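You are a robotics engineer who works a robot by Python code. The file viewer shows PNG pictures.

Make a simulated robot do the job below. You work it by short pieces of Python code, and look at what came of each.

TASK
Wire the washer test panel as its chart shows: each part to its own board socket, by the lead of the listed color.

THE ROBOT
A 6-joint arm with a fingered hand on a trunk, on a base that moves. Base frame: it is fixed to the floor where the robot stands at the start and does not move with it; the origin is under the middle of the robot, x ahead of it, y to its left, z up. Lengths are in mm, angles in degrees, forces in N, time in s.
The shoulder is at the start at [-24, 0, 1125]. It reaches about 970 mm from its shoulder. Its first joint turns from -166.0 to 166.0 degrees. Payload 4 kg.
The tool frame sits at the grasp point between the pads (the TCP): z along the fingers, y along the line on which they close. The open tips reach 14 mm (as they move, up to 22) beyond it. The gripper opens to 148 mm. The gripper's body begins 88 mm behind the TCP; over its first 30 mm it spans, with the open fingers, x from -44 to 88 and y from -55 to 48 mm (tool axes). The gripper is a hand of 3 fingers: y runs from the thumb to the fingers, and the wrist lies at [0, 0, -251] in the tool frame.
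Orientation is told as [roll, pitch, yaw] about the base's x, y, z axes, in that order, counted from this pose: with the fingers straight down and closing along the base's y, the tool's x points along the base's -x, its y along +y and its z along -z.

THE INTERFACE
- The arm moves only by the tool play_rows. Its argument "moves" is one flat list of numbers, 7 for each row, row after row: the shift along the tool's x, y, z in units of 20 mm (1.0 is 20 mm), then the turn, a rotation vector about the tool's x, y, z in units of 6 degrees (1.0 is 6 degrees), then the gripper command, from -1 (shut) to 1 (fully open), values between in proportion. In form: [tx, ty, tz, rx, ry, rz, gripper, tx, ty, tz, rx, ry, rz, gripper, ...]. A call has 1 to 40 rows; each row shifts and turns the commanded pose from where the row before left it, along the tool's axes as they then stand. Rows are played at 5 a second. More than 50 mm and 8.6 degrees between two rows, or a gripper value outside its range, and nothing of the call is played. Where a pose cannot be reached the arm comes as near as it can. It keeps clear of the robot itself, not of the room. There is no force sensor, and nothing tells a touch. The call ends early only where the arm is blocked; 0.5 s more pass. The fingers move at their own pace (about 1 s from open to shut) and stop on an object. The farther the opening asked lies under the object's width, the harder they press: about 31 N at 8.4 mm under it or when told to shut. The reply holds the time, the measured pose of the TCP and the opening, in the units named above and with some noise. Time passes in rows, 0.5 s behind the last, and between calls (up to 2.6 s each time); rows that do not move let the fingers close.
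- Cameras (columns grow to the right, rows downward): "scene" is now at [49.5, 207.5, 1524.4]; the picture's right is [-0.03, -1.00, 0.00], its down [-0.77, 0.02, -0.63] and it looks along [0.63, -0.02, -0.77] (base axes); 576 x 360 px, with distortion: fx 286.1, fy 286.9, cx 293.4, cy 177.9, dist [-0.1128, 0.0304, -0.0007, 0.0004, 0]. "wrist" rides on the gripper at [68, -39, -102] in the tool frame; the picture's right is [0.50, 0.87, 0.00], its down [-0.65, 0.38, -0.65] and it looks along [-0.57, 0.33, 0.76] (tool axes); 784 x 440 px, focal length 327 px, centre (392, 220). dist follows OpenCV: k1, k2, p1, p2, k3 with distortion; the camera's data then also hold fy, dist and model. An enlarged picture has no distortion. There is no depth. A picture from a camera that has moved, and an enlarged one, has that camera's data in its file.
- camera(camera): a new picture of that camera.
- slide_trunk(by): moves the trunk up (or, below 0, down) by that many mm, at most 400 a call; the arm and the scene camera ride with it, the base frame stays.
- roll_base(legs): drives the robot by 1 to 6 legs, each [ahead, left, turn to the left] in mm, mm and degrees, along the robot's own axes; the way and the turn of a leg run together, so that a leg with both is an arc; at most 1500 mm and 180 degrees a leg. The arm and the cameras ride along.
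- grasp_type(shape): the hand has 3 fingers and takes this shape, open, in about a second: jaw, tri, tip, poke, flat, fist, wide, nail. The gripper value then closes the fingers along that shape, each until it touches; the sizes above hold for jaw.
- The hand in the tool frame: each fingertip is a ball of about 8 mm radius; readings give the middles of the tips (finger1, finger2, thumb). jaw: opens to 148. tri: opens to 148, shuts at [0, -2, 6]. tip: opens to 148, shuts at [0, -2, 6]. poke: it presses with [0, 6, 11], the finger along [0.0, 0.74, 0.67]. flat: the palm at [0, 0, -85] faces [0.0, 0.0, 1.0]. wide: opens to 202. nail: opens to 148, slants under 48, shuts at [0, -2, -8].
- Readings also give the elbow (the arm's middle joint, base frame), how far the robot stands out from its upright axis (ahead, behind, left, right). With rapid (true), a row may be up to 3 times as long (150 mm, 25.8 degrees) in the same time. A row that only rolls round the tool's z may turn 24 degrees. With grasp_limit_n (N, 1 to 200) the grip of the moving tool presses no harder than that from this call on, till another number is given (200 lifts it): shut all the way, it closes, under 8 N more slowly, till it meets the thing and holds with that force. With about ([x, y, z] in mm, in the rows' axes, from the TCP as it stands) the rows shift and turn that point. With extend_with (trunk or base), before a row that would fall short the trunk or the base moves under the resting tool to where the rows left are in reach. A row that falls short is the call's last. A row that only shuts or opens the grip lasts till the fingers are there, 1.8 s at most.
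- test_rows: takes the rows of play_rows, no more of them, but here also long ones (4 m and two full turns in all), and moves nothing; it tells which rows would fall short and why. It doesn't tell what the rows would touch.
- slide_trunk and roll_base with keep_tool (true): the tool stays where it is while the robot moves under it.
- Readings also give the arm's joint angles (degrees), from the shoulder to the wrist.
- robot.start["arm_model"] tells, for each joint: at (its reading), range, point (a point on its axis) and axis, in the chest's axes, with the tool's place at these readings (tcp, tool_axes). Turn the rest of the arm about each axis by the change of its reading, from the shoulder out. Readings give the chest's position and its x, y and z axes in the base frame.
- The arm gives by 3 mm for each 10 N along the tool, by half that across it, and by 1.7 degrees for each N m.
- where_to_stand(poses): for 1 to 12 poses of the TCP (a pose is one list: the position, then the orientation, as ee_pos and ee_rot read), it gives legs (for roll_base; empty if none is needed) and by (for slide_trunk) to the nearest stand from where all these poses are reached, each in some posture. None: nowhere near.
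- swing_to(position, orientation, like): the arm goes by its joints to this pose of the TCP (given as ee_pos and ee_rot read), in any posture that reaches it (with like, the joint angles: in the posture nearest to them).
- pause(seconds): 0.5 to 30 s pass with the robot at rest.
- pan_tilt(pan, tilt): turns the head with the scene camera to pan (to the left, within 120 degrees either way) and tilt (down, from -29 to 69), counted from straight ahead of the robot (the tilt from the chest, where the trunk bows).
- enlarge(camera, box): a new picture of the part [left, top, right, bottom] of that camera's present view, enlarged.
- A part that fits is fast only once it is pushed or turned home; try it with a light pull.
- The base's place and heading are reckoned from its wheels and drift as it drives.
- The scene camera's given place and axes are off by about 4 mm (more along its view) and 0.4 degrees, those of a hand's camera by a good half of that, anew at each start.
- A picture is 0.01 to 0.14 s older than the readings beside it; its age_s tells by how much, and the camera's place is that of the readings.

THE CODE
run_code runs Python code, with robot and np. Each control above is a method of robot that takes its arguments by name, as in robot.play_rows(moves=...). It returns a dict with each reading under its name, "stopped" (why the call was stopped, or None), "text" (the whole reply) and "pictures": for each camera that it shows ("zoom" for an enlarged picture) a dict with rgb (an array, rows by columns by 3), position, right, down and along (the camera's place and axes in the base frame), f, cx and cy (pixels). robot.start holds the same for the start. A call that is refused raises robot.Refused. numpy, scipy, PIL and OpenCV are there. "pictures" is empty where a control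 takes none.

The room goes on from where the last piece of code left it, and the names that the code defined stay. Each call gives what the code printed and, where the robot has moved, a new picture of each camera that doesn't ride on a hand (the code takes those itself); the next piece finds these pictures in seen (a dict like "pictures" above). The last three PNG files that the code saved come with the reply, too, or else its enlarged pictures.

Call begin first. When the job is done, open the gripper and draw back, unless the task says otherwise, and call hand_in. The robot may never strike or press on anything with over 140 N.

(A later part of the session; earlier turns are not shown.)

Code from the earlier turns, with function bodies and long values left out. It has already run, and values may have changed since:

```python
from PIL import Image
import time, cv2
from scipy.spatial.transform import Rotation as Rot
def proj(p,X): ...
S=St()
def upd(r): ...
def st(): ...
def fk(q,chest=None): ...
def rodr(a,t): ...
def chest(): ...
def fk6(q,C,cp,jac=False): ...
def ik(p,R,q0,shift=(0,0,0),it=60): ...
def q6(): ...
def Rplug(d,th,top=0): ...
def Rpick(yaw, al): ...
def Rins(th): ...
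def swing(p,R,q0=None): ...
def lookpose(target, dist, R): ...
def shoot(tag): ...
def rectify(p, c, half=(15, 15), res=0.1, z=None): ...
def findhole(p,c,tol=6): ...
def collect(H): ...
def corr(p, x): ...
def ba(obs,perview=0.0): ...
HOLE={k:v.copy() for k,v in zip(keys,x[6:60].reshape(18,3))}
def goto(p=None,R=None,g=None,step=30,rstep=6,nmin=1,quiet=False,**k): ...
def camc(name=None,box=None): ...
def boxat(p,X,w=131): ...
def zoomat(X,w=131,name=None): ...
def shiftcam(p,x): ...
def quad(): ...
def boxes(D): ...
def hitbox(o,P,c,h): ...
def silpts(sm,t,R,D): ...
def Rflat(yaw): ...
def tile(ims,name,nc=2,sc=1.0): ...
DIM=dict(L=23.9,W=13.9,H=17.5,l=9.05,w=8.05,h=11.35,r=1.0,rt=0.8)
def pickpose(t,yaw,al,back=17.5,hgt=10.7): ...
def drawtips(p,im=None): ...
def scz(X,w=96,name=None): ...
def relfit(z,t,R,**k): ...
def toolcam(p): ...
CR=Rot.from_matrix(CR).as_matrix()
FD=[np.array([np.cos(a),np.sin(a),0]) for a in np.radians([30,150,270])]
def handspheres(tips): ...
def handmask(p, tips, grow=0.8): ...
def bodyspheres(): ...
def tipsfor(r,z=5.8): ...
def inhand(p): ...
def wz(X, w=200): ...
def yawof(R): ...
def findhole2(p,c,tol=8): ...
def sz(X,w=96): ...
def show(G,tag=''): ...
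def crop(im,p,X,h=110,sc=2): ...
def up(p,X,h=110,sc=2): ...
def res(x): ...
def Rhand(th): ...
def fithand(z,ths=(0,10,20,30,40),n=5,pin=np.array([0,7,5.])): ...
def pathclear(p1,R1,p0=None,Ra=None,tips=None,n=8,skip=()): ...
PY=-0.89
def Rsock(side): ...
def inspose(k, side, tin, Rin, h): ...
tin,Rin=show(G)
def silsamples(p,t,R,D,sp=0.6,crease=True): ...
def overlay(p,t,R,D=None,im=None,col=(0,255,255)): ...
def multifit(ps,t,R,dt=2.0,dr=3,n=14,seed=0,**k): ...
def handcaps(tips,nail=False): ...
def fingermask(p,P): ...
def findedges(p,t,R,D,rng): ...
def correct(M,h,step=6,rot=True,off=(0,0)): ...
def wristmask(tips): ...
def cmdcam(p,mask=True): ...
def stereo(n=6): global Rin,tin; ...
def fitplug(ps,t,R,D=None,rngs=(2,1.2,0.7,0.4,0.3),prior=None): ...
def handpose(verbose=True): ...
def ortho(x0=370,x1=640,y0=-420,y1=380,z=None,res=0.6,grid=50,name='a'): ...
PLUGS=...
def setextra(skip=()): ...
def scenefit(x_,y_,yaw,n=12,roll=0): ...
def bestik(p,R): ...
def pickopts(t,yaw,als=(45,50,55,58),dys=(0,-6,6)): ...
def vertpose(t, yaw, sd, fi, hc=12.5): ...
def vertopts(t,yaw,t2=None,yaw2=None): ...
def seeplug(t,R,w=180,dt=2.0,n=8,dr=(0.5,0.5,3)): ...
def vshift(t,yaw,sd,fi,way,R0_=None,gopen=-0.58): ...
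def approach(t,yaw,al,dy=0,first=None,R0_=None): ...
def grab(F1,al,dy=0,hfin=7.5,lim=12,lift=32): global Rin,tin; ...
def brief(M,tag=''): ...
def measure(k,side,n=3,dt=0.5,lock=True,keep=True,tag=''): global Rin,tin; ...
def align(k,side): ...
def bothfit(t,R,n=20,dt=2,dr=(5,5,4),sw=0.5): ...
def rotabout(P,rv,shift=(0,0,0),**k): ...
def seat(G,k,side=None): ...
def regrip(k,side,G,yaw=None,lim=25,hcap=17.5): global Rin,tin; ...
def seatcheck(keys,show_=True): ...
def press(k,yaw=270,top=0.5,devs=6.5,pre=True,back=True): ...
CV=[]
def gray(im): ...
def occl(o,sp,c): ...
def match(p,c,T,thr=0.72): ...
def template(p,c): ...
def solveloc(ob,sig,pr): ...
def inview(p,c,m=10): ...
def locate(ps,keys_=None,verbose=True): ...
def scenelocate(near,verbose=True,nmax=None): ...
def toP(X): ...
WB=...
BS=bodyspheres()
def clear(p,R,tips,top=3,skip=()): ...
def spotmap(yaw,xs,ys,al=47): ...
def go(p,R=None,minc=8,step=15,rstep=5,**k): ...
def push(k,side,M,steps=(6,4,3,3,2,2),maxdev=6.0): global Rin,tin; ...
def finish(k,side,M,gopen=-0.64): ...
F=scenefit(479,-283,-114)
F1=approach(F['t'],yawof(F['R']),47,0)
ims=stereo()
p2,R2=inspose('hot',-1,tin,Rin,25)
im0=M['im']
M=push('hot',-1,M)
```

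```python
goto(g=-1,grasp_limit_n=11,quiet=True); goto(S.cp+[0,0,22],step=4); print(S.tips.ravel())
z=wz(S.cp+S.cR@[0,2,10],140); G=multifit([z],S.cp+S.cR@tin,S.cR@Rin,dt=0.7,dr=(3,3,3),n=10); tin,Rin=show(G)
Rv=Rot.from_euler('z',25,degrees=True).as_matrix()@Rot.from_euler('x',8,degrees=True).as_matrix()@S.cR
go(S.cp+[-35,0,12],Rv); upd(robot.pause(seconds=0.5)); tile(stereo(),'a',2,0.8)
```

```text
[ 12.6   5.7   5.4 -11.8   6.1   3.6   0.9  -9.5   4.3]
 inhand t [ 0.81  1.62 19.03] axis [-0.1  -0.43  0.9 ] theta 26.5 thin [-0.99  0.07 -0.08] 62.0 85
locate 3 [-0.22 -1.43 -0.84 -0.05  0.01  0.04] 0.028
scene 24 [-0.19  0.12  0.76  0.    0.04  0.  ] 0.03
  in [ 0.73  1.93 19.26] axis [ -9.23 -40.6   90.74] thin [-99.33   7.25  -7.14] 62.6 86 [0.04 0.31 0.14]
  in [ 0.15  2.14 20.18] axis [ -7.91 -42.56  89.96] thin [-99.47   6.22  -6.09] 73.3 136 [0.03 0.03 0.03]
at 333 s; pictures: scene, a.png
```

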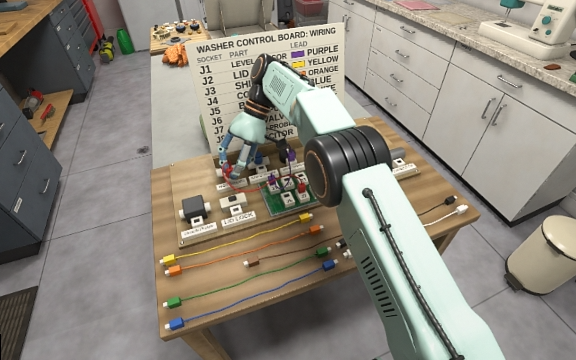

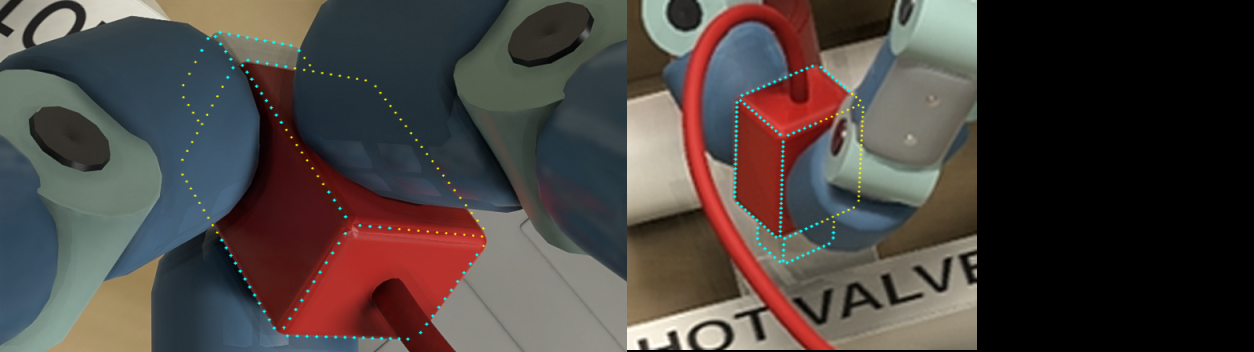

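```python
def probe(k,side,M):
    los=(S.cR@CR[:,2])[:2]; los=los/np.linalg.norm(los); pe=np.array([-los[1],los[0]])
    for off in (np.zeros(2),-0.9*los,0.9*los,0.8*pe,-0.8*pe):
        if off.any():
            goto(S.cp+[0,0,6],step=3,quiet=True); M=measure(k,side,tag='up'); correct(M,2.5,off=off); M=measure(k,side,tag='retry')
        b0=M['pt'][2]-S.cp[2]; goto(S.cp+[0,0,-M['e'][2]-3.0],step=1.5,quiet=True); M=measure(k,side,n=4,tag='probe',keep=False)
        if M['e'][2]<-0.95: M['b0']=b0; return M
    goto(S.cp+[0,0,8],step=3,quiet=True); tile([M['im']],'a',1); raise RuntimeError('no entry')
def push(k,side,M,steps=(4,3,3,2,2),maxdev=6.0,lim=15):
    global tin,Rin
    b0=M['b0']; last=M['e'][2]; t_0,R_0=tin.copy(),Rin.copy(); tin,Rin=M['t1'],M['R1']; why='steps'; goto(g=-1,grasp_limit_n=lim,quiet=True)
    for i,dz in enumerate(steps):
        goto(S.cp+[0,0,-dz],step=1.5,quiet=True); M=measure(k,side,lock=False,n=6,dt=0.8,tag='push'); dev=M['pt'][2]-S.cp[2]-b0; sl=np.linalg.norm(tin-t_0)
        if M['G']['inl']<22: why='lost'; break
        if M['e'][2]>-2: why='not entering'; break
        if sl>3.4 or np.linalg.norm(M['ea'])>9: why='slip'; break
        if M['e'][2]<-7.7 and last-M['e'][2]<0.5 and dev>4: why='home'; break
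        if dev>maxdev: why='force'; break
        last=M['e'][2]
    M['dev']=dev; M['why']=why; print(why,'dev',round(dev,1),'slip',tin-t_0); return M
def brief(M,tag=''): print(tag,'tip',M['e'].round(1),'rot',M['ea'].round(0),'bz',round((M['pt']-S.cp)[2],1),'q',round(M['G']['inl']),'n',M['n'])
def insert(k,side):
    M=align(k,side); im0=M['im']; M=probe(k,side,M); M=push(k,side,M); M['im0']=im0; return M
go(*inspose('hot',-1,tin,Rin,20),step=10)
M=insert('hot',-1); tile([M['im0'],M['im']],'a',2,0.6)
```

```text
dev [ 1.67 -1.56 -0.95] [-0.57 -0.59 -0.42]
 tip [ 1.9 -2.7 20. ] rot [-0. -1. -0.] bz -0.1 q 44 n 5
dev [ 3.06 -0.37 -0.33] [-0.58 -0.59 -0.17]
 tip [0.5 0.4 7.9] rot [0. 0. 0.] bz -0.3 q 44 n 5
 tip [-1.   0.2  2.7] rot [ 0.  0. -0.] bz -0.2 q 40 n 5
 tip [-0.2  0.1  2.7] rot [ 0.  0. -0.] bz -0.0 q 42 n 5
probe tip [-0.9  0.5  0.5] rot [ 0. -0. -0.] bz 2.9 q 19 n 5
up tip [-0.2  0.2  3.1] rot [ 0. -1. -1.] bz -0.0 q 44 n 5
retry tip [-0.3 -0.5  2.9] rot [ 0. -0. -0.] bz 0.4 q 48 n 5
probe tip [-0.3 -0.5  1.2] rot [ 0. -1. -0.] bz 4.4 q 48 n 5
up tip [-0.2  0.2  2.8] rot [ 0. -0. -1.] bz 0.1 q 46 n 5
retry tip [0.4 0.5 3.6] rot [ 0.  0. -0.] bz 1.1 q 43 n 5
probe tip [-0.6  0.1  1. ] rot [ 0. -0. -0.] bz 5.1 q 20 n 4
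up tip [0.4 0.1 2.9] rot [ 0. -1. -0.] bz 1.0 q 32 n 5
dev [ 1.46 -0.56  0.29] [-0.48 -0.61 -0.24]
retry tip [-0.3  0.6  3.1] rot [-0. -0. -0.] bz 1.6 q 43 n 5
probe tip [0.  0.3 1.7] rot [-0. -2. -0.] bz 6.2 q 39 n 4
up tip [-0.5  0.8  2.9] rot [-0. -0. -0.] bz 1.4 q 41 n 5
dev [1.55 0.38 2.43] [-0.42 -0.55 -0.15]
retry tip [-0.2  0.5  3.3] rot [ 0. -0. -0.] bz 2.1 q 41 n 5
probe tip [0.2 0.4 2.1] rot [ 0. -2. -0.] bz 7.2 q 28 n 4
Traceback (most recent call last):
  File "code81", line 26, in <module>
    M=insert('hot',-1); tile([M['im0'],M['im']],'a',2,0.6)
  File "code81", line 24, in insert
    M=align(k,side); im0=M['im']; M=probe(k,side,M); M=push(k,side,M); M['im0']=im0; return M
                                    ~~~~~^^^^^^^^^^
  File "code81", line 9, in probe
    goto(S.cp+[0,0,8],step=3,quiet=True); tile([M['im']],'a',1); raise RuntimeError('no entry')
                                                                 ^^^^^^^^^^^^^^^^^^^^^^^^^^^^^^
RuntimeError: no entry
at 352 s; pictures: scene, a.png
```

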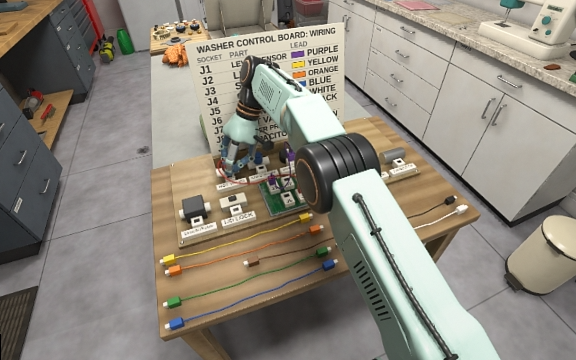

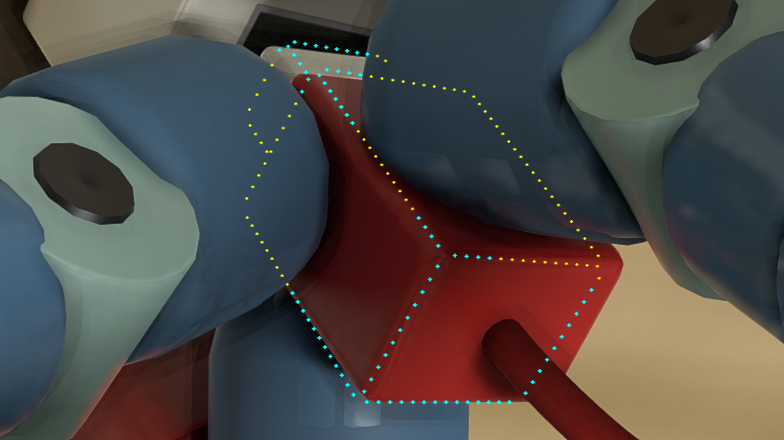

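```python
print(S.tips.ravel()); goto(S.cp+[0,0,25],step=4); print(S.tips.ravel())
ims=stereo()
pt,Rt,ok=handpose(); w=wz(np.array([764,47,865.]),260); w['cp']=pt; w['cR']=Rt; w=cmdcam(w)
def cyl(p,im,c,r,zs):
    for z_ in zs:
        a=np.linspace(0,2*np.pi,40); uv=proj(p,np.c_[c[0]+r*np.cos(a),c[1]+r*np.sin(a),np.full(40,z_)]); cv2.polylines(im,[np.int32(uv*8)],True,(0,255,0) if z_==zs[0] else (255,255,0),1,cv2.LINE_AA,3)
    return im
ps=[p for p in CV[7][0] if inview(p,np.array([764,47,865.]),50)][0]; p6=[p for p in CV[0][0] if inview(p,np.array([764,47,865.]),50)][0]
tile([cyl(p,p['rgb'].copy(),(764,46.5),12,(862,872)) for p in (w,ps,p6)],'a',3,0.7); tile(ims,'b',2,0.6)
```

```text
[ 13.3   6.    6.1 -10.    6.2   3.6   0.2  -8.6   4.6]
[ 12.9   6.    4.5 -10.7   4.2   4.8   0.2  -8.6   4.6]
locate 4 [-0.75 -1.36 -0.33 -0.01  0.09 -0.05] 0.041
scene 16 [-0.2   0.06  0.7   0.    0.03  0.01] 0.041
  in [ 4.79  0.99 12.86] axis [ -4.52 -27.57  91.98] thin [-95.44  -6.43 -13.25] 45.5 68 [0.12 0.21 0.2 ]
  in [ 4.35  0.15 13.  ] axis [ -0.44 -36.65  88.86] thin [-95.19 -11.1  -11.91] 43.8 71 [0.04 0.05 0.06]
locate 4 [-0.75 -1.36 -0.33 -0.01  0.09 -0.05] 0.04
at 354 s; pictures: scene, a.png, b.png
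```

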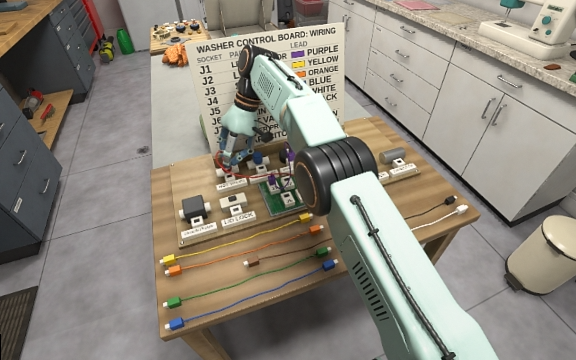

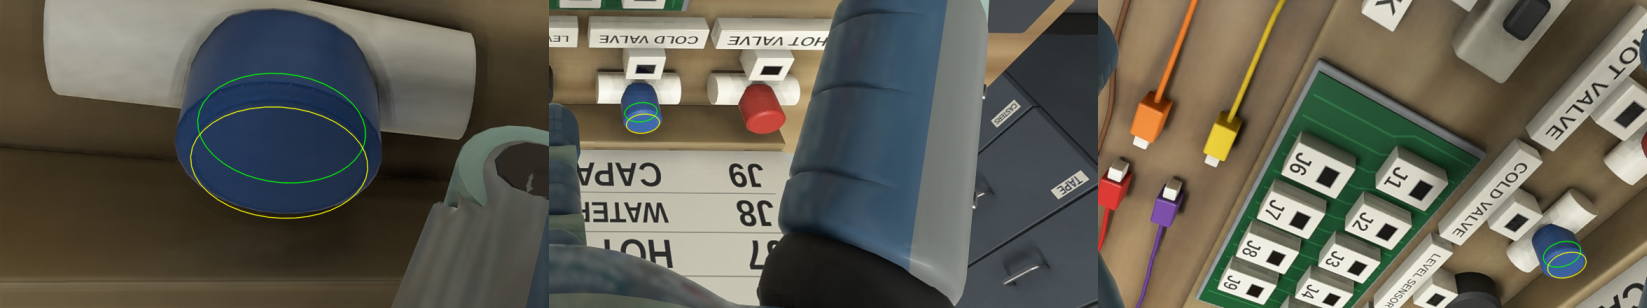

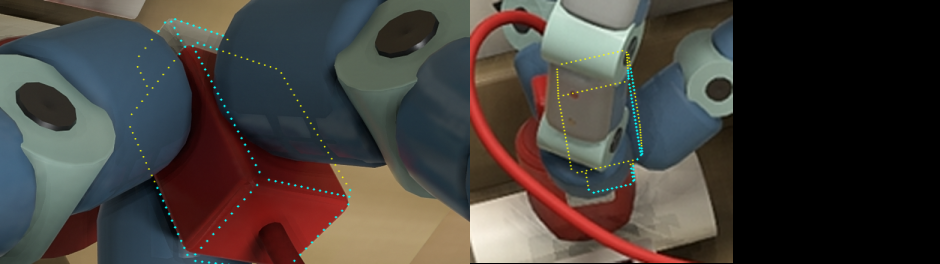

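```python
def orth(R):
    U,_,Vt=np.linalg.svd(R); return U@Vt
print(np.linalg.svd(S.cR)[1],np.linalg.svd(Rin)[1],np.linalg.svd(CR)[1])
S.cR=orth(S.cR); CR=orth(CR)
print('cmd vs read',S.p-S.cp,Rot.from_matrix(S.R@S.cR.T).as_rotvec(degrees=True))
_goto=goto
def goto(p=None,R=None,*a,**k): return _goto(p,None if R is None else orth(R),*a,**k)
_corr=corr
def corr(p,x):
    q=dict(p); q['right'],q['down'],q['along']=orth(np.stack([p['right'],p['down'],p['along']],1)).T; return _corr(q,x)
_fp=fitplug
def fitplug(ps,t,R,*a,**k): return _fp(ps,t,orth(R),*a,**k)
CYL=[((763.8,136.5),13.5,873,'hotknob'),((762.4,46.5),13.5,873,'coldknob')]
_clear=clear
WB=[b for b in WB if not(b[3] in('hot','cold') and b[2][1]==862)]
def clear(p,R,tips,top=3,skip=()):
    out=_clear(p,R,tips,top,skip); sp=np.vstack([handspheres(tips),BS]); X=sp[:,:3]@R.T+p
    for c,r,zt_,nm in CYL:
        d=np.hypot(np.maximum(np.linalg.norm(X[:,:2]-c,axis=1)-r,0),np.maximum(X[:,2]-zt_,0))-sp[:,3]; i=d.argmin(); out.append((round(float(d[i]),1),nm,int(sp[i,2])))
    return sorted(out)[:top]
z=wz(S.cp+S.cR@[0,2,10],150); G=fithand(z,(15,22,28),n=8); tin,Rin=show(G)
Rv=Rot.from_euler('z',28,degrees=True).as_matrix()@Rsock(-1)@Rhand(22).T
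go([690,125,915],Rv); upd(robot.pause(seconds=0.5)); tile(stereo(10),'a',2,0.8)
for tl in (0,6,10,14):
    out=[]
    for h in (0,-3,-5):
        Rw=Rot.from_euler('y',-tl,degrees=True).as_matrix()@Rsock(-1); R=Rw@Rin.T; p=HOLE['hot']+[0,0,h]-R@(tin+Rin[:,0]*9); out.append(clear(p,R,S.tips,2))
    print(tl,out)
```

```text
[1. 1. 1.] [1.04 0.96 0.92] [1. 1. 1.]
cmd vs read [1.4  0.1  0.51] [-0.52 -0.45 -0.24]
 inhand t [ 0.36  2.92 20.36] axis [ 0.02 -0.37  0.93] theta 21.6 thin [-1.   -0.07 -0.01] 59.5 88
locate 8 [ 0.06 -0.77 -0.47  0.02 -0.   -0.09] 0.025
scene 21 [-0.28  0.14  0.48 -0.    0.02  0.  ] 0.03
  in [ 0.27  3.02 20.55] axis [  1.46 -36.75  92.99] thin [-99.89  -4.75  -0.31] 60.3 88 [0.04 0.18 0.15]
  in [ 0.4   2.92 20.31] axis [  1.06 -36.48  93.1 ] thin [-99.9   -4.42  -0.6 ] 82.1 139 [0.03 0.03 0.02]
0 [[(-2.9, 'hotknob', 2), (7.6, 'hot', 6)], [(-4.6, 'hotknob', 2), (4.7, 'hot', 6)], [(-5.7, 'hotknob', 0), (2.9, 'hot', 6)]]
6 [[(0.3, 'hotknob', 2), (7.6, 'hot', 6)], [(-1.3, 'hotknob', 2), (4.7, 'hot', 6)], [(-2.3, 'hotknob', 0), (2.8, 'hot', 6)]]
10 [[(2.4, 'hotknob', 2), (7.5, 'hot', 6)], [(0.8, 'hotknob', 2), (4.6, 'hot', 6)], [(0.1, 'hotknob', 0), (2.7, 'hot', 6)]]
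14 [[(4.5, 'hotknob', 2), (7.3, 'hot', 6)], [(3.0, 'hotknob', 2), (4.4, 'hot', 6)], [(2.3, 'hotknob', 2), (2.5, 'hot', 6)]]
at 356 s; pictures: scene, a.png
```

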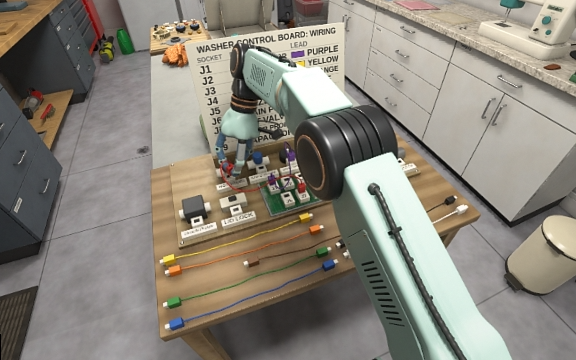

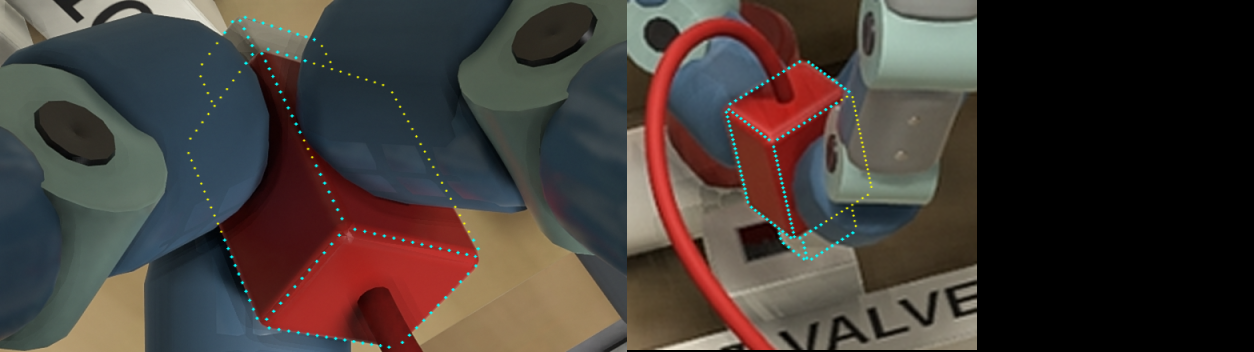

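```python
S.lean=0
def Rsock(side,lean=0):
    a=np.array([0,0,-1.]); b=-side*Rflat(PY)[:,0]; return Rot.from_euler('y',-lean,degrees=True).as_matrix()@np.stack([a,b,np.cross(a,b)],1)
def dvec(dz): return np.array([-dz*np.tan(np.radians(S.lean)),0,dz])
def inspose(k,side,tin,Rin,h):
    R=Rsock(side,S.lean)@Rin.T; return HOLE[k]+dvec(h+1.7*(S.lean>0))-[0,0,1.7*(S.lean>0)]-R@(tin+Rin[:,0]*DIM['l']),R
def measure(k,side,n=3,dt=0.5,lock=True,keep=True,tag=''):
    global tin,Rin
    z=wz(S.cp+S.cR@(tin-Rin[:,0]*9),140); t0=S.cp+S.cR@tin; los=t0-z['position']; los/=np.linalg.norm(los)
    G=multifit([z],t0,S.cR@Rin,dt=dt,dr=(1,1,1) if lock else (2,2,2),n=n,prior=(t0,S.cR@Rin,np.outer(los,los)*(10 if lock else 0.3),np.eye(3)*(0.1 if lock else 0.003)))
    t1=S.cR.T@(G['t']-S.cp); R1=orth(S.cR.T@G['R']); sl=t1-tin
    if keep: tin,Rin=t1,R1
    pt,Rt,ok=handpose(False)
    tip=pt+Rt@(t1+R1[:,0]*DIM['l']); e=tip-HOLE[k]; e[0]-=dvec(e[2]+1.7)[0]; ea=Rot.from_matrix(Rt@R1@Rsock(side,S.lean).T).as_rotvec(degrees=True)
    M=dict(e=e,ea=ea,im=overlay(z,G['t'],G['R']),pt=pt,Rt=Rt,G=G,z=z,ok=ok,slip=sl,n=S.nloc,t1=t1,R1=R1); brief(M,tag); return M
def correct(M,h,step=6,rot=True,off=(0,0)):
    tipc=S.cp+S.cR@(tin+Rin[:,0]*DIM['l']); R=Rot.from_rotvec(-M['ea']*rot,degrees=True).as_matrix()@S.cR
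    goto(tipc+[off[0]-M['e'][0],off[1]-M['e'][1],0]+dvec(h-M['e'][2])-R@(tin+Rin[:,0]*DIM['l']),R,step=step,quiet=True)
def probe(k,side,M):
    los=(S.cR@CR[:,2])[:2]; los=los/np.linalg.norm(los); pe=np.array([-los[1],los[0]])
    for off in (np.zeros(2),-0.9*los,0.9*los):
        if off.any():
            goto(S.cp+dvec(6),step=3,quiet=True); M=measure(k,side,tag='up'); correct(M,2.5,off=off); M=measure(k,side,tag='retry')
        b0=M['pt'][2]-S.cp[2]; goto(S.cp+dvec(-M['e'][2]-3.0),step=1.5,quiet=True); M=measure(k,side,n=5,tag='probe',keep=False)
        if M['e'][2]<-1.05: M['b0']=b0; return M
        if M['e'][2]>0.8: break
    goto(S.cp+dvec(10),step=3,quiet=True); tile([M['im']],'a',1); raise RuntimeError('no entry')
def push(k,side,M,steps=(4,3,3,2,2),maxdev=6.0,lim=15,stop=-99):
    global tin,Rin
    b0=M['b0']; last=M['e'][2]; t_0,R_0=tin.copy(),Rin.copy(); tin,Rin=M['t1'],M['R1']; why='steps'; goto(g=-1,grasp_limit_n=lim,quiet=True)
    for i,dz in enumerate(steps):
        goto(S.cp+dvec(-dz),step=1.5,quiet=True); M=measure(k,side,lock=False,n=6,dt=0.8,tag='push'); dev=M['pt'][2]-S.cp[2]-b0; sl=np.linalg.norm(tin-t_0)
        if M['G']['inl']<22: why='lost'; break
        if M['e'][2]>-2: why='not entering'; break
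        if sl>3.4 or np.linalg.norm(M['ea'])>9: why='slip'; break
        if M['e'][2]<-7.7 and last-M['e'][2]<0.5 and dev>4: why='home'; break
        if dev>maxdev: why='force'; break
        if M['e'][2]<stop: why='started'; break
        last=M['e'][2]
    M['dev']=dev; M['why']=why; print(why,'dev',round(dev,1),'slip',tin-t_0); return M
def insert(k,side,**kw):
    M=align(k,side); im0=M['im']; M=probe(k,side,M); M=push(k,side,M,**kw); M['im0']=im0; return M
S.lean=11; go(*inspose('hot',-1,tin,Rin,20),step=10)
M=insert('hot',-1,steps=(3,2,2),maxdev=4.5,stop=-4.6); tile([M['im0'],M['im']],'a',2,0.6)
```

```text
dev [ 2.81  1.01 -0.37] [-0.07 -0.4  -0.25]
 tip [ 0.6 -0.9 20.2] rot [-0. -0. -0.] bz 0.2 q 54 n 4
 tip [ 0.9 -0.6  8. ] rot [-0. -1. -0.] bz 0.1 q 60 n 4
 tip [ 0.2 -0.7  2.4] rot [0. 0. 0.] bz 0.0 q 61 n 4
 tip [-0.1 -0.5  2.5] rot [0. 0. 0.] bz 0.0 q 62 n 4
probe tip [ 0.1  0.3 -1.2] rot [ 0. -1.  0.] bz 1.5 q 47 n 3
push tip [ 1.2  1.5 -1.2] rot [ 6. -4.  3.] bz 2.9 q 40 n 4
not entering dev 2.8 slip [-0.95  1.66 -1.04]
at 362 s; pictures: scene, a.png
```

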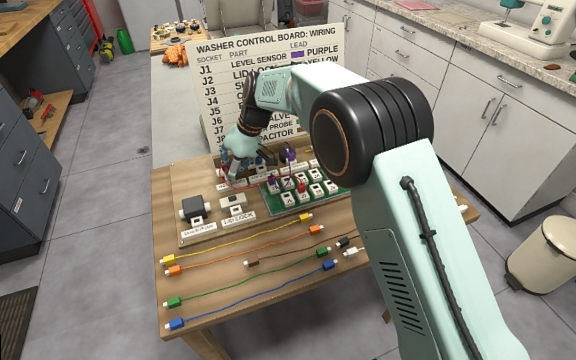

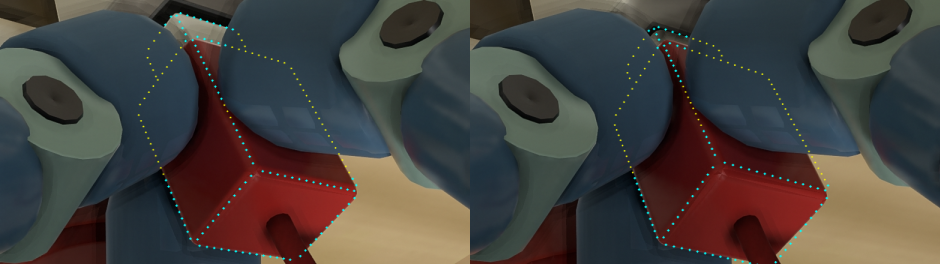

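```python
G=bothfit(M['pt']+M['Rt']@tin,M['Rt']@Rin,n=12,dt=0.8,dr=(2,2,2)); seat(G,'hot'); print('tip',G['t']+G['R'][:,0]*9-HOLE['hot'],S.tips.ravel(),clear(G['pt'],G['Rt'],S.tips))
z=G['raw'][0]; im=G['raw'][0]['rgb'].copy()
def holeov(p,k,im):
    c=HOLE[k]; q=np.array([[a*4.6,b*6.3,0] for a,b in ((1,1),(1,-1),(-1,-1),(-1,1))])@Rflat(PY).T+c; cv2.polylines(im,[np.int32((proj(p,q)-.5)*8)],True,(0,255,0),1,cv2.LINE_AA,3); return im
im=np.clip((im/255.)**0.6*255,0,255).astype(np.uint8)
tile([holeov(z,'hot',overlay(z,G['t'],G['R'],im=im)),holeov(G['raw'][1],'hot',G['ims'][1].copy())],'a',2)
```

```text
hot seat [-0.28  0.17  6.54] [  2.77 -14.43  -0.14] 56.0 112
tip [ 1.96  0.6  -2.17] [ 11.8   5.4   4.5 -12.5   6.    5.    0.2  -8.6   4.6] [(0.1, 'hotknob', 3), (4.7, 'hot', 6), (13.9, 'labels', 6)]
at 362 s; pictures: a.png
```

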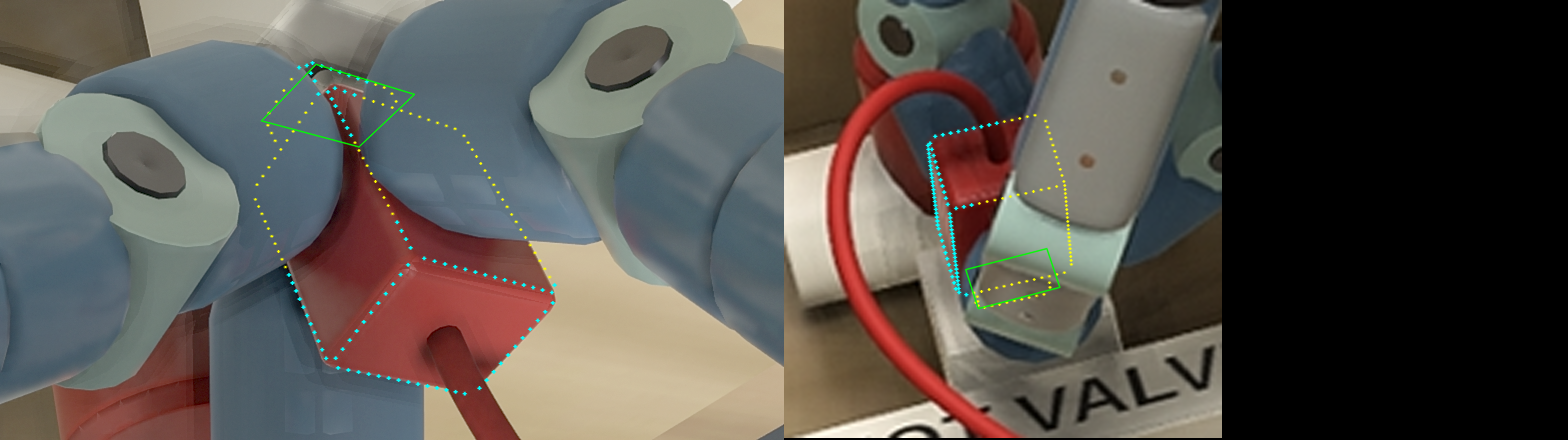

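```python
def state(k,G,n=8):
    G=bothfit(G['t'],G['R'],n=n,dt=0.9,dr=(2,2,2)); print('tip',(G['t']+G['R'][:,0]*9-HOLE[k]).round(1),'rot',min([Rot.from_matrix(G['R']@Rsock(s).T).as_rotvec(degrees=True) for s in (1,-1)],key=np.linalg.norm).round(1),'bias',(G['pt']-S.cp).round(1),'q',G['inl'],clear(G['pt'],G['Rt'],S.tips,1)); return G
goto(S.cp+[0,0,2.5],step=1.5,quiet=True); goto(S.cp+[-1.8,-0.3,0],step=1,quiet=True); G=state('hot',G)
for i in range(2):
    goto(S.cp+dvec(-2.2),step=1.2,quiet=True); G=state('hot',G)
tile(G['ims'],'a',2,0.6)
```

```text
tip [ 1.9  0.6 -2.1] rot [  1.5 -15.2   0.3] bias [ 1.7 -1.9  0.8] q 57.5 [(0.7, 'hotknob', 3)]
tip [ 1.9  0.6 -2.1] rot [  1.4 -15.3   0.2] bias [ 1.3 -1.9  2.9] q 56.2 [(0.7, 'hotknob', 3)]
tip [ 2.   0.6 -2. ] rot [  3.1 -15.6  -0.3] bias [ 0.9 -2.4  4.6] q 56.0 [(0.5, 'hotknob', 3)]
at 364 s; pictures: scene, a.png
```

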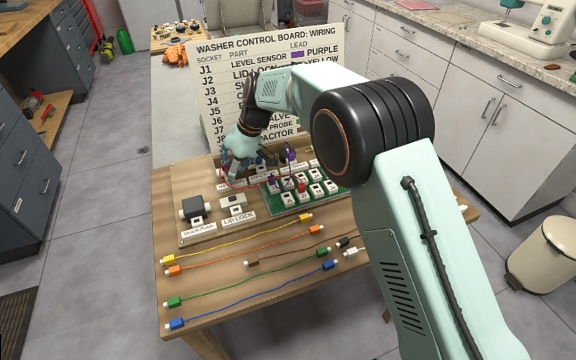

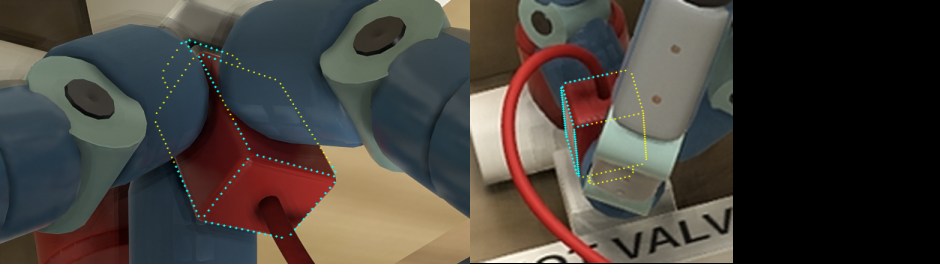

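```python
goto(g=-1,grasp_limit_n=11,quiet=True); goto(S.cp+dvec(18),step=3,quiet=True)
tin=G['Rt'].T@(G['t']-G['pt']); Rin=orth(G['Rt'].T@G['R'])
Rv=Rot.from_euler('z',28,degrees=True).as_matrix()@Rsock(-1)@Rhand(20).T
go([695,125,912],Rv); upd(robot.pause(seconds=0.5)); ims=stereo(10); print(S.tips.ravel())
pin=S.tips[:2].mean(0); print('pinch in plug frame',Rin.T@(pin-tin),'thumb',Rin.T@(S.tips[2]-tin))
for tl in (0,6,9,12):
    out=[]
    for h in (-3,-5):
        Rw=Rsock(-1,tl); R=Rw@Rin.T; p=HOLE['hot']+[0,0,h]-R@(tin+Rin[:,0]*9); out.append(clear(p,R,S.tips,1))
    print(tl,out)
tile(ims,'a',2,0.7)
```

```text
locate 6 [ 0.41  0.8  -0.22 -0.   -0.03 -0.02] 0.014
scene 19 [-0.38  0.22  0.57 -0.    0.01 -0.01] 0.034
  in [-0.26  3.82 20.34] axis [ -0.69 -31.9   94.77] thin [-99.99   1.23  -0.31] 57.2 81 [0.05 0.19 0.16]
  in [-0.17  3.74 20.18] axis [ -0.9  -31.86  94.79] thin [-99.99   1.44  -0.46] 80.1 134 [0.03 0.03 0.02]
[ 12.1   5.5   4.8 -12.5   6.    5.    0.2  -8.6   4.6]
pinch in plug frame [-15.13   0.13   2.97] thumb [-10.84  -0.48  16.66]
0 [[(-6.1, 'hotknob', 3)], [(-6.6, 'hotknob', 3)]]
6 [[(-2.7, 'hotknob', 3)], [(-3.5, 'hotknob', 3)]]
9 [[(-1.1, 'hotknob', 3)], [(-1.9, 'hotknob', 3)]]
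12 [[(0.6, 'hotknob', 3)], [(-0.2, 'hotknob', 3)]]
at 369 s; pictures: scene, a.png
```

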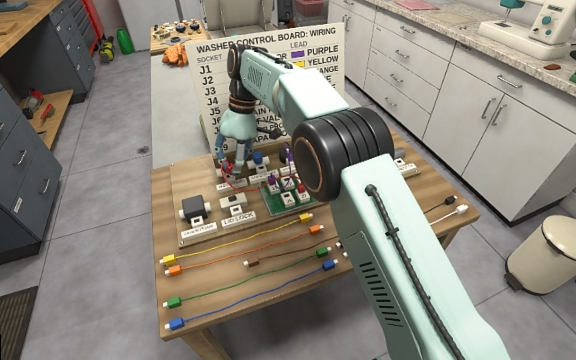

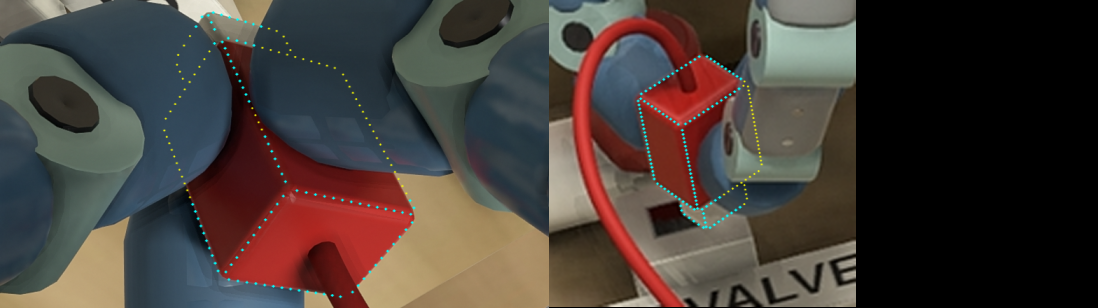

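```python
S.lean=13; go(*inspose('hot',-1,tin,Rin,14),step=10)
M=measure('hot',-1); correct(M,6,off=(-0.7,0)); M=measure('hot',-1); correct(M,2,off=(-0.7,0)); M=measure('hot',-1)
G=state('hot',dict(t=M['pt']+M['Rt']@tin,R=M['Rt']@Rin)); tip=G['t']+G['R'][:,0]*9-HOLE['hot']; e=tip[:2]-np.array([dvec(tip[2]+1.7)[0]-0.7,0]); print('e',e)
e=(e+M['e'][:2]-[-0.7,0])/2
if np.abs(e).max()>0.3: goto(S.cp-np.r_[e,0],quiet=True); G=state('hot',G)
for dz in (4.5,2.5,2):
    goto(S.cp+dvec(-dz),step=1.2,quiet=True); G=state('hot',dict(t=G['t']+dvec(-dz*0.7),R=G['R']))
    if (G['pt']-S.cp)[2]>3.5: break
tile(G['ims'],'a',2,0.6)
```

```text
tip [ 1.2 -1.4 14.6] rot [-0. -0. -0.] bz 0.6 q 59 n 4
 tip [-1.3 -0.1  5.2] rot [-0. -0.  0.] bz -0.2 q 60 n 5
 tip [-0.9 -0.3  1.9] rot [ 0.  0. -0.] bz -0.2 q 60 n 5
tip [-1.3  0.3  1.5] rot [  0.  -12.   -0.1] bias [ 0.4 -1.6 -0.2] q 65.6 [(4.9, 'hotknob', 6)]
e [0.16 0.33]
tip [ 0.9  1.1 -1.5] rot [  1.9 -15.2  -0.4] bias [ 0.2 -1.5  0.5] q 65.0 [(2.4, 'hotknob', 3)]
tip [ 1.1  1.2 -1.9] rot [  2.3 -15.2   0.3] bias [ 0.1 -1.5  2.3] q 58.1 [(1.6, 'hotknob', 3)]
tip [ 1.8  0.5 -2.4] rot [  2.7 -15.6  -0.9] bias [-0.2 -2.2  3.2] q 54.9 [(1.7, 'hotknob', 2)]
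at 375 s; pictures: scene, a.png
```

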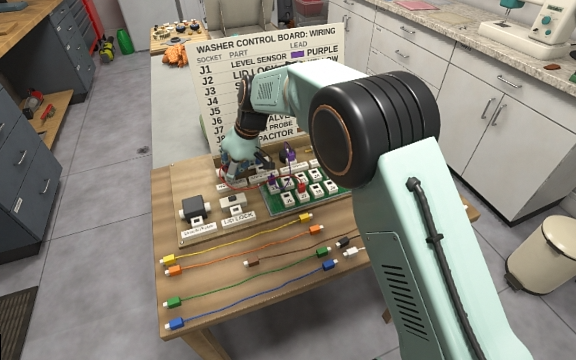

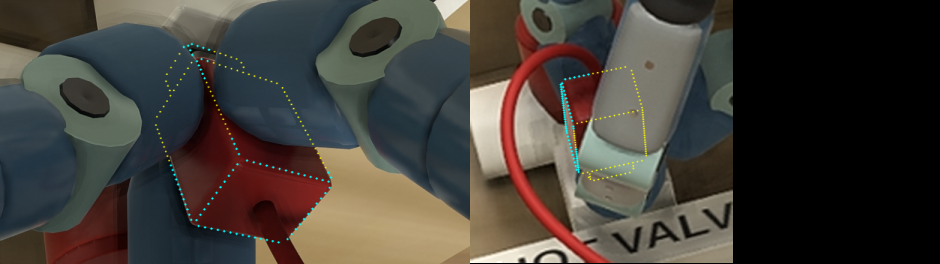

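```python
_fe2=findedges
def findedges(p,t,R,D,rng):
    sm,e,n,sc,w=_fe2(p,t,R,D,rng)
    if len(sm)==0: return sm,e,n,sc,w
    P=silpts(sm,t,R,D); ok=~((sm[:,0]==1)&(P[:,2]<S.zcut)&(R[2,0]<-0.8))
    return sm[ok],e[ok],n[ok],sc[ok],w[ok]
S.zcut=852.3
G=state('hot',dict(t=G['pt']+G['Rt']@tin,R=G['Rt']@Rin),n=14); print(G['Rt'].T@(G['t']-G['pt'])-tin,S.tips.ravel())
z=G['raw'][0]; z2=cmdcam(dict(camc(None,boxat(z,HOLE['hot'],131) if False else [330,110,461,184]),cp=G['pt'],cR=G['Rt']))
gm=lambda im,g=0.55: np.clip((im/255.)**g*255,0,255).astype(np.uint8)
a=gm(z2['rgb']); b=holeov(z2,'hot',overlay(z2,G['t'],G['R'],im=a.copy())); tile([a[:,200:600],b[:,200:600],G['ims'][1]],'a',3)
```

```text
tip [ 1.   0.6 -2.6] rot [  2.8 -14.    0.1] bias [-0.2 -2.2  3.2] q 54.7 [(1.7, 'hotknob', 2)]
[-1.06  1.12 -0.34] [ 10.9   4.7   4.3 -12.3   6.1   4.1   0.2  -8.6   4.6]
at 375 s; pictures: a.png
```

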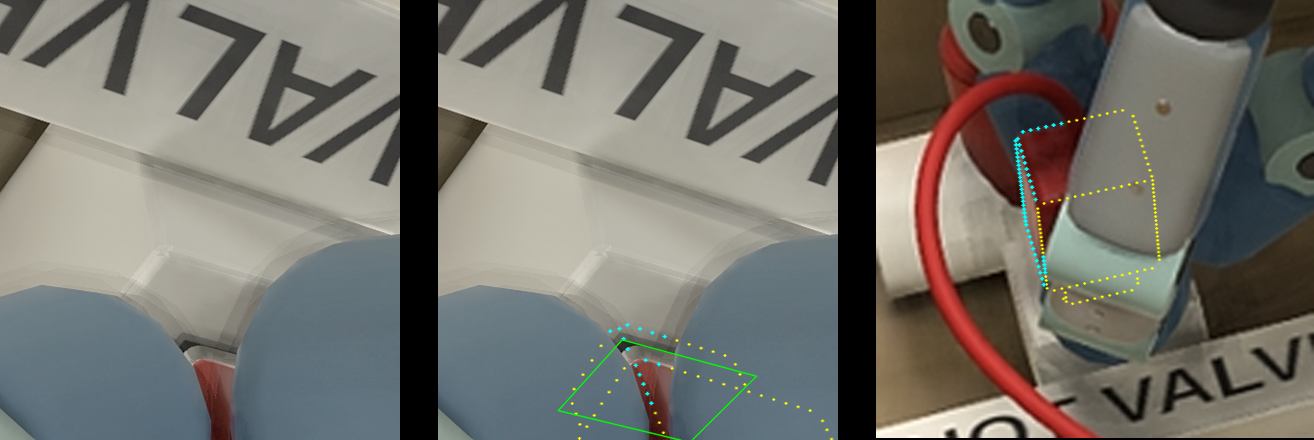

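```python
for rv,dz in (([-2,4,0],0),([0,0,0],2),([0,3,0],0)):
    b=G['pt']-S.cp; P=HOLE['hot']-b+[0,0,-1]
    if any(rv): rotabout(P,rv)
    if dz: goto(S.cp+[0,0,-dz],step=1,quiet=True)
    G=state('hot',dict(t=G['t'],R=Rot.from_rotvec(np.array(rv)*0.7,degrees=True).as_matrix()@G['R']),n=12); print(S.tips.ravel())
    if (G['t']+G['R'][:,0]*9)[2]<851.45-4.8: break
tile(G['ims'],'a',2,0.6)
```

```text
tip [-0.4  0.2 -2.6] rot [ 1.3 -7.8  0.5] bias [ 0.3 -2.1  3. ] q 53.0 [(-0.8, 'hotknob', 2)]
[ 10.9   4.7   4.3 -12.3   6.1   4.1   0.2  -8.6   4.6]
tip [-0.6  0.  -3.2] rot [ 1.5 -6.8  0.5] bias [ 0.5 -2.3  4.2] q 54.3 [(-1.4, 'hotknob', 2)]
[ 10.9   4.7   4.3 -12.3   6.1   4.1   0.2  -8.6   4.6]
tip [ 0.5  0.8 -4.1] rot [ 2.2 -8.  -0.3] bias [ 0.2 -2.5  3.9] q 57.9 [(-1.0, 'hotknob', 1)]
[ 12.4   4.4   5.6 -10.8   6.6   3.4   0.2  -8.6   4.6]
at 377 s; pictures: scene, a.png
```

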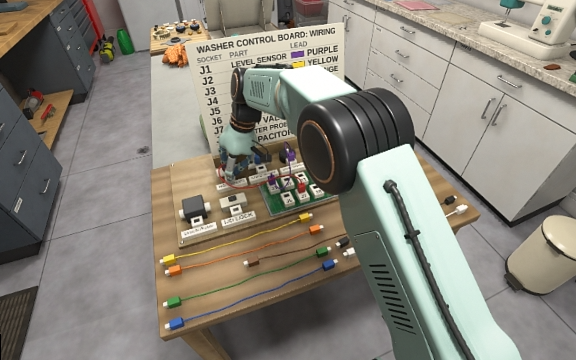

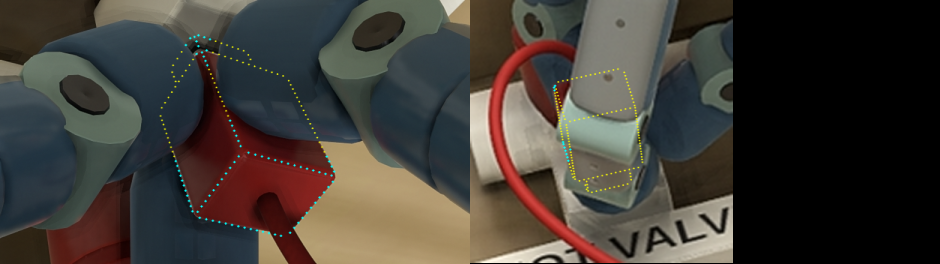

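```python
for dz in (1.5,1.5):
    goto(S.cp+[-0.2,0,-dz],step=1,quiet=True); G=state('hot',G,n=12); print(S.tips.ravel())
    if (G['t']+G['R'][:,0]*9)[2]<851.45-4.9: break
tile(G['ims'],'a',2,0.6)
```

```text
tip [ 0.4  0.8 -4. ] rot [ 2.1 -8.  -0.4] bias [ 0.3 -2.4  5.4] q 57.0 [(-0.9, 'hotknob', 1)]
[ 12.4   4.4   5.6 -10.8   6.6   3.4   0.2  -8.6   4.6]
tip [ 0.4  0.7 -4.1] rot [ 2.  -8.5 -0.2] bias [ 0.3 -2.4  6.7] q 57.7 [(-0.8, 'hotknob', 1)]
[ 12.4   4.4   5.6 -10.8   6.6   3.4   0.2  -8.6   4.6]
at 378 s; pictures: scene, a.png
```

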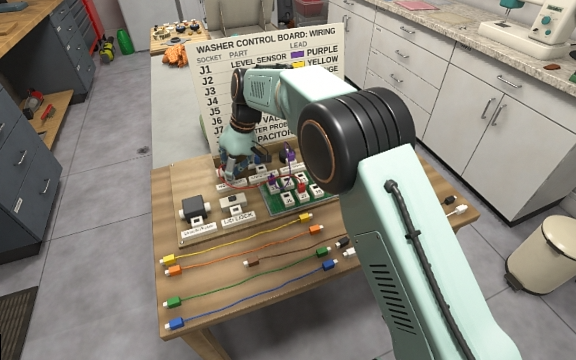

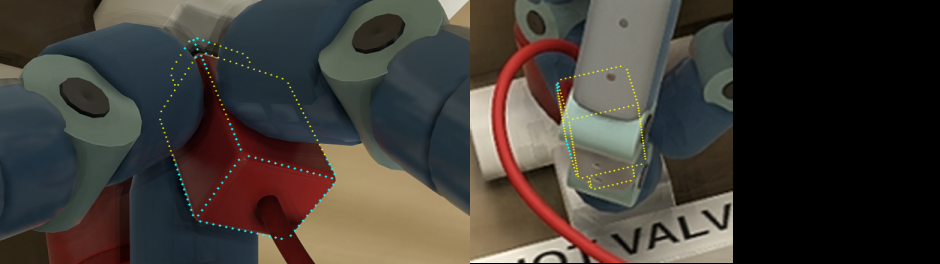

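```python
goto(S.cp+[0.3,0,5.5],step=1.5,quiet=True); G=state('hot',G)
goto(g=-0.73,quiet=True); print(S.w,S.tips.ravel()); G=state('hot',G,n=12)
tile(G['ims'],'a',2,0.6)
```

```text
tip [ 0.4  0.6 -4.2] rot [ 1.5 -8.1 -0.3] bias [ 0.3 -2.2  1.6] q 54.1 [(-1.0, 'hotknob', 1)]
18.8 [ 16.1   7.7   4.3 -13.5   8.6   3.2   0.  -11.5   4.9]
tip [ 1.   0.1 -4.1] rot [-10.3 -11.   -0.8] bias [-0.1 -1.4  1.5] q 72.8 [(-2.4, 'hotknob', 1)]
at 384 s; pictures: scene, a.png
```

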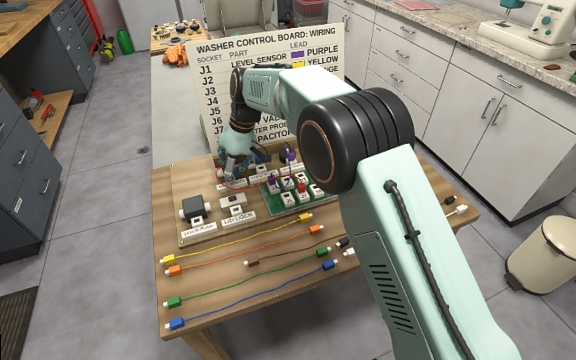

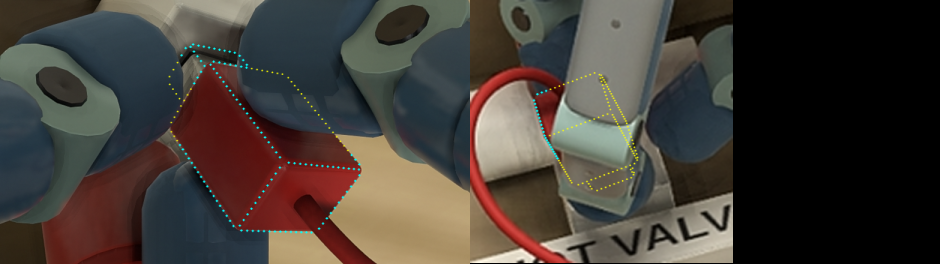

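```python
def gaps(G):
    sp=handspheres(S.tips); X=(sp[:,:3]@G['Rt'].T+G['pt']-G['t'])@G['R']; c,h,_=boxes(DIM)[0]
    d=np.linalg.norm(np.maximum(np.abs(X-c)-h,0),axis=1)-sp[:,3]; n=len(sp); ang=np.degrees(np.arctan2(sp[:,1],sp[:,0]))%360
    return [round(float(d[np.abs((ang-a+180)%360-180)<55].min()),1) for a in (30,150,270)]
print(gaps(G))
goto(S.cp+[-0.5,2,0.5],g=-0.70,step=1,quiet=True); print(S.w,S.tips.ravel()); G=state('hot',G,n=12); print(gaps(G))
tile(G['ims'],'a',2,0.6)
```

```text
[0.3, -1.2, 4.3]
21.0 [ 15.1   6.6   4.8 -15.6   8.3   4.1  -0.5 -13.9   4.6]
tip [-0.  -1.1 -2.9] rot [-17.9  -9.8  -0.5] bias [-1.5 -2.   1.4] q 80.0 [(-2.6, 'hotknob', 2)]
[0.8, -0.6, 5.2]
at 385 s; pictures: scene, a.png
```

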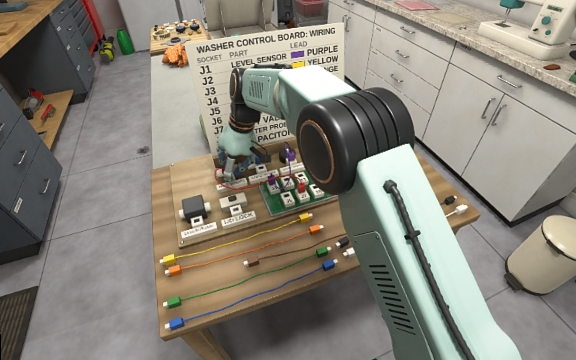

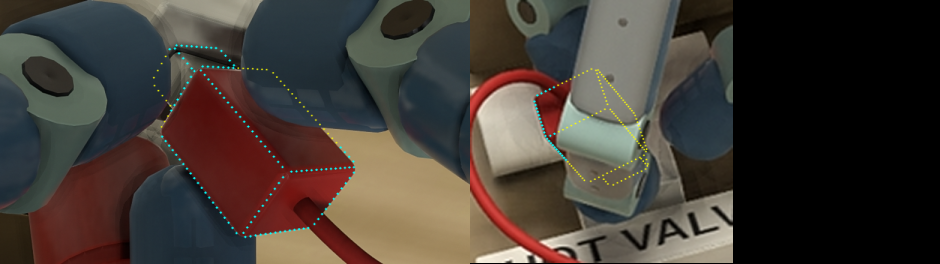

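```python
for i in range(3): print(i,G['R'].T@(G['pt']+G['Rt']@S.tips[i]-G['t']))
print('closed pinch',G['R'].T@(G['pt']+G['Rt']@np.array([0,5.5,4.8])-G['t']),'axis in hand',G['Rt'].T@G['R'][:,0],'c',G['R'][:,2])
tile([G['raw'][0]['rgb'],sz(HOLE['hot']+[-30,0,30],130)['rgb']],'a',2,0.8)
```

```text
0 [-14.84 -16.06   6.17]
1 [-13.97  14.67   5.25]
2 [-2.2  -1.45 23.21]
closed pinch [-13.03  -1.05   7.11] axis in hand [-0.08 -0.56  0.82] c [-0.05 -0.95  0.3 ]
at 385 s; pictures: a.png
```

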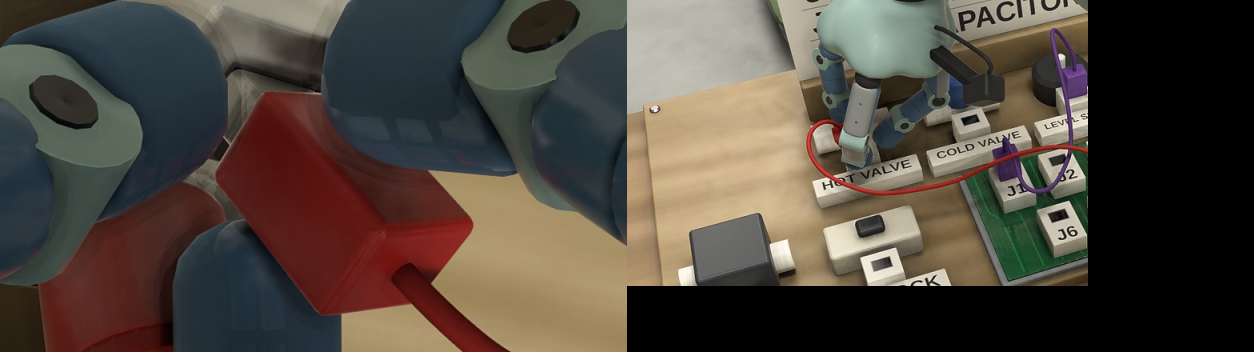

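```python
goto(S.cp+[0.3,0,1.5],g=-0.62,quiet=True); goto(S.cp+[0.3,1,3.5],step=1.5,quiet=True); print(S.w,S.tips.ravel()); G=state('hot',G,n=12); print(gaps(G))
tile(G['ims'],'a',2,0.6)
```

```text
32.3 [ 18.6  10.9   6.3 -35.   19.3   9.   -0.1 -22.5   6.9]
tip [ 1.1 -0.2 -3.7] rot [-21.9  -9.   -0.7] bias [-0.2  0.4  1.1] q 109.1 [(-3.1, 'hotknob', 10)]
[2.9, 20.3, 11.0]
at 387 s; pictures: scene, a.png
```

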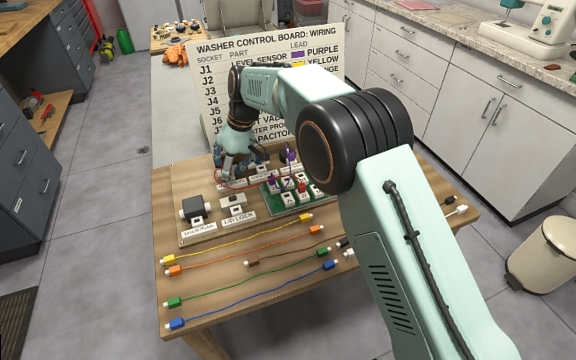

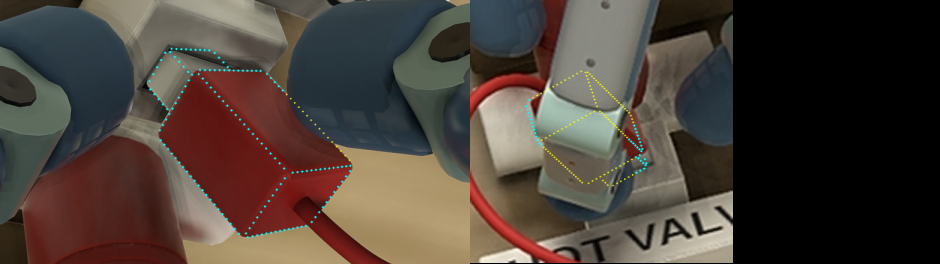

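```python
b=G['pt']-S.cp
Rw=G['R']; lean=Rw@Rsock(-1).T; rv=Rot.from_matrix(lean).as_rotvec()
Rh=Rot.from_rotvec(rv*np.array([0.7,1,0])).as_matrix()@Rpick(300+PY,0)
cen=G['t']-Rw[:,0]*18.5; ptg=cen-Rh@(np.array([0,0,7.3])+FD[0]*2.7)
def gaps2(p,R,tips):
    sp=handspheres(tips); X=(sp[:,:3]@R.T+p-G['t'])@G['R']; c,h,_=boxes(DIM)[0]
    d=np.linalg.norm(np.maximum(np.abs(X-c)-h,0),axis=1)-sp[:,3]; ang=np.degrees(np.arctan2(sp[:,1],sp[:,0]))%360
    return [round(float(d[np.abs((ang-a+180)%360-180)<55].min()),1) for a in (30,150,270)]
pm=G['pt']+[1.5,3,6]; print(gaps2(pm,G['Rt'],tipsfor(24.5)),clear(pm,G['Rt'],tipsfor(24.5),1))
rvv=Rot.from_matrix(G['Rt'].T@Rh).as_rotvec()
for s_ in (0.25,.5,.75,1):
    p=pm+(ptg+[0,0,3]-pm)*s_; R=G['Rt']@Rot.from_rotvec(rvv*s_).as_matrix(); print(gaps2(p,R,tipsfor(24.5)),clear(p,R,tipsfor(24.5),2))
print(gaps2(ptg,Rh,tipsfor(24.5)),clear(ptg,Rh,tipsfor(24.5),2),gaps2(ptg,Rh,tipsfor(17)),bestik(ptg,Rh))
Image.fromarray(np.zeros((8,8,3),np.uint8)).save('a.png')
```

```text
[4.0, 9.0, 12.3] [(2.1, 'hotknob', 7)]
[5.0, 7.0, 11.8] [(3.6, 'hotknob', 7), (14.0, 'hot', 7)]
[6.0, 5.0, 10.6] [(7.0, 'hotknob', 7), (16.5, 'hot', 7)]
[6.5, 4.7, 9.2] [(8.5, 'hotknob', 7), (16.0, 'hot', 7)]
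[6.4, 6.0, 7.9] [(6.3, 'hotknob', 7), (15.2, 'hot', 7)]
[6.8, 6.7, 6.7] [(4.4, 'hotknob', 7), (12.8, 'hot', 7)] [-0.7, -0.8, -0.8] [-19.74  43.56  50.42 -22.38  72.82 -93.55]
at 387 s; pictures: a.png
```

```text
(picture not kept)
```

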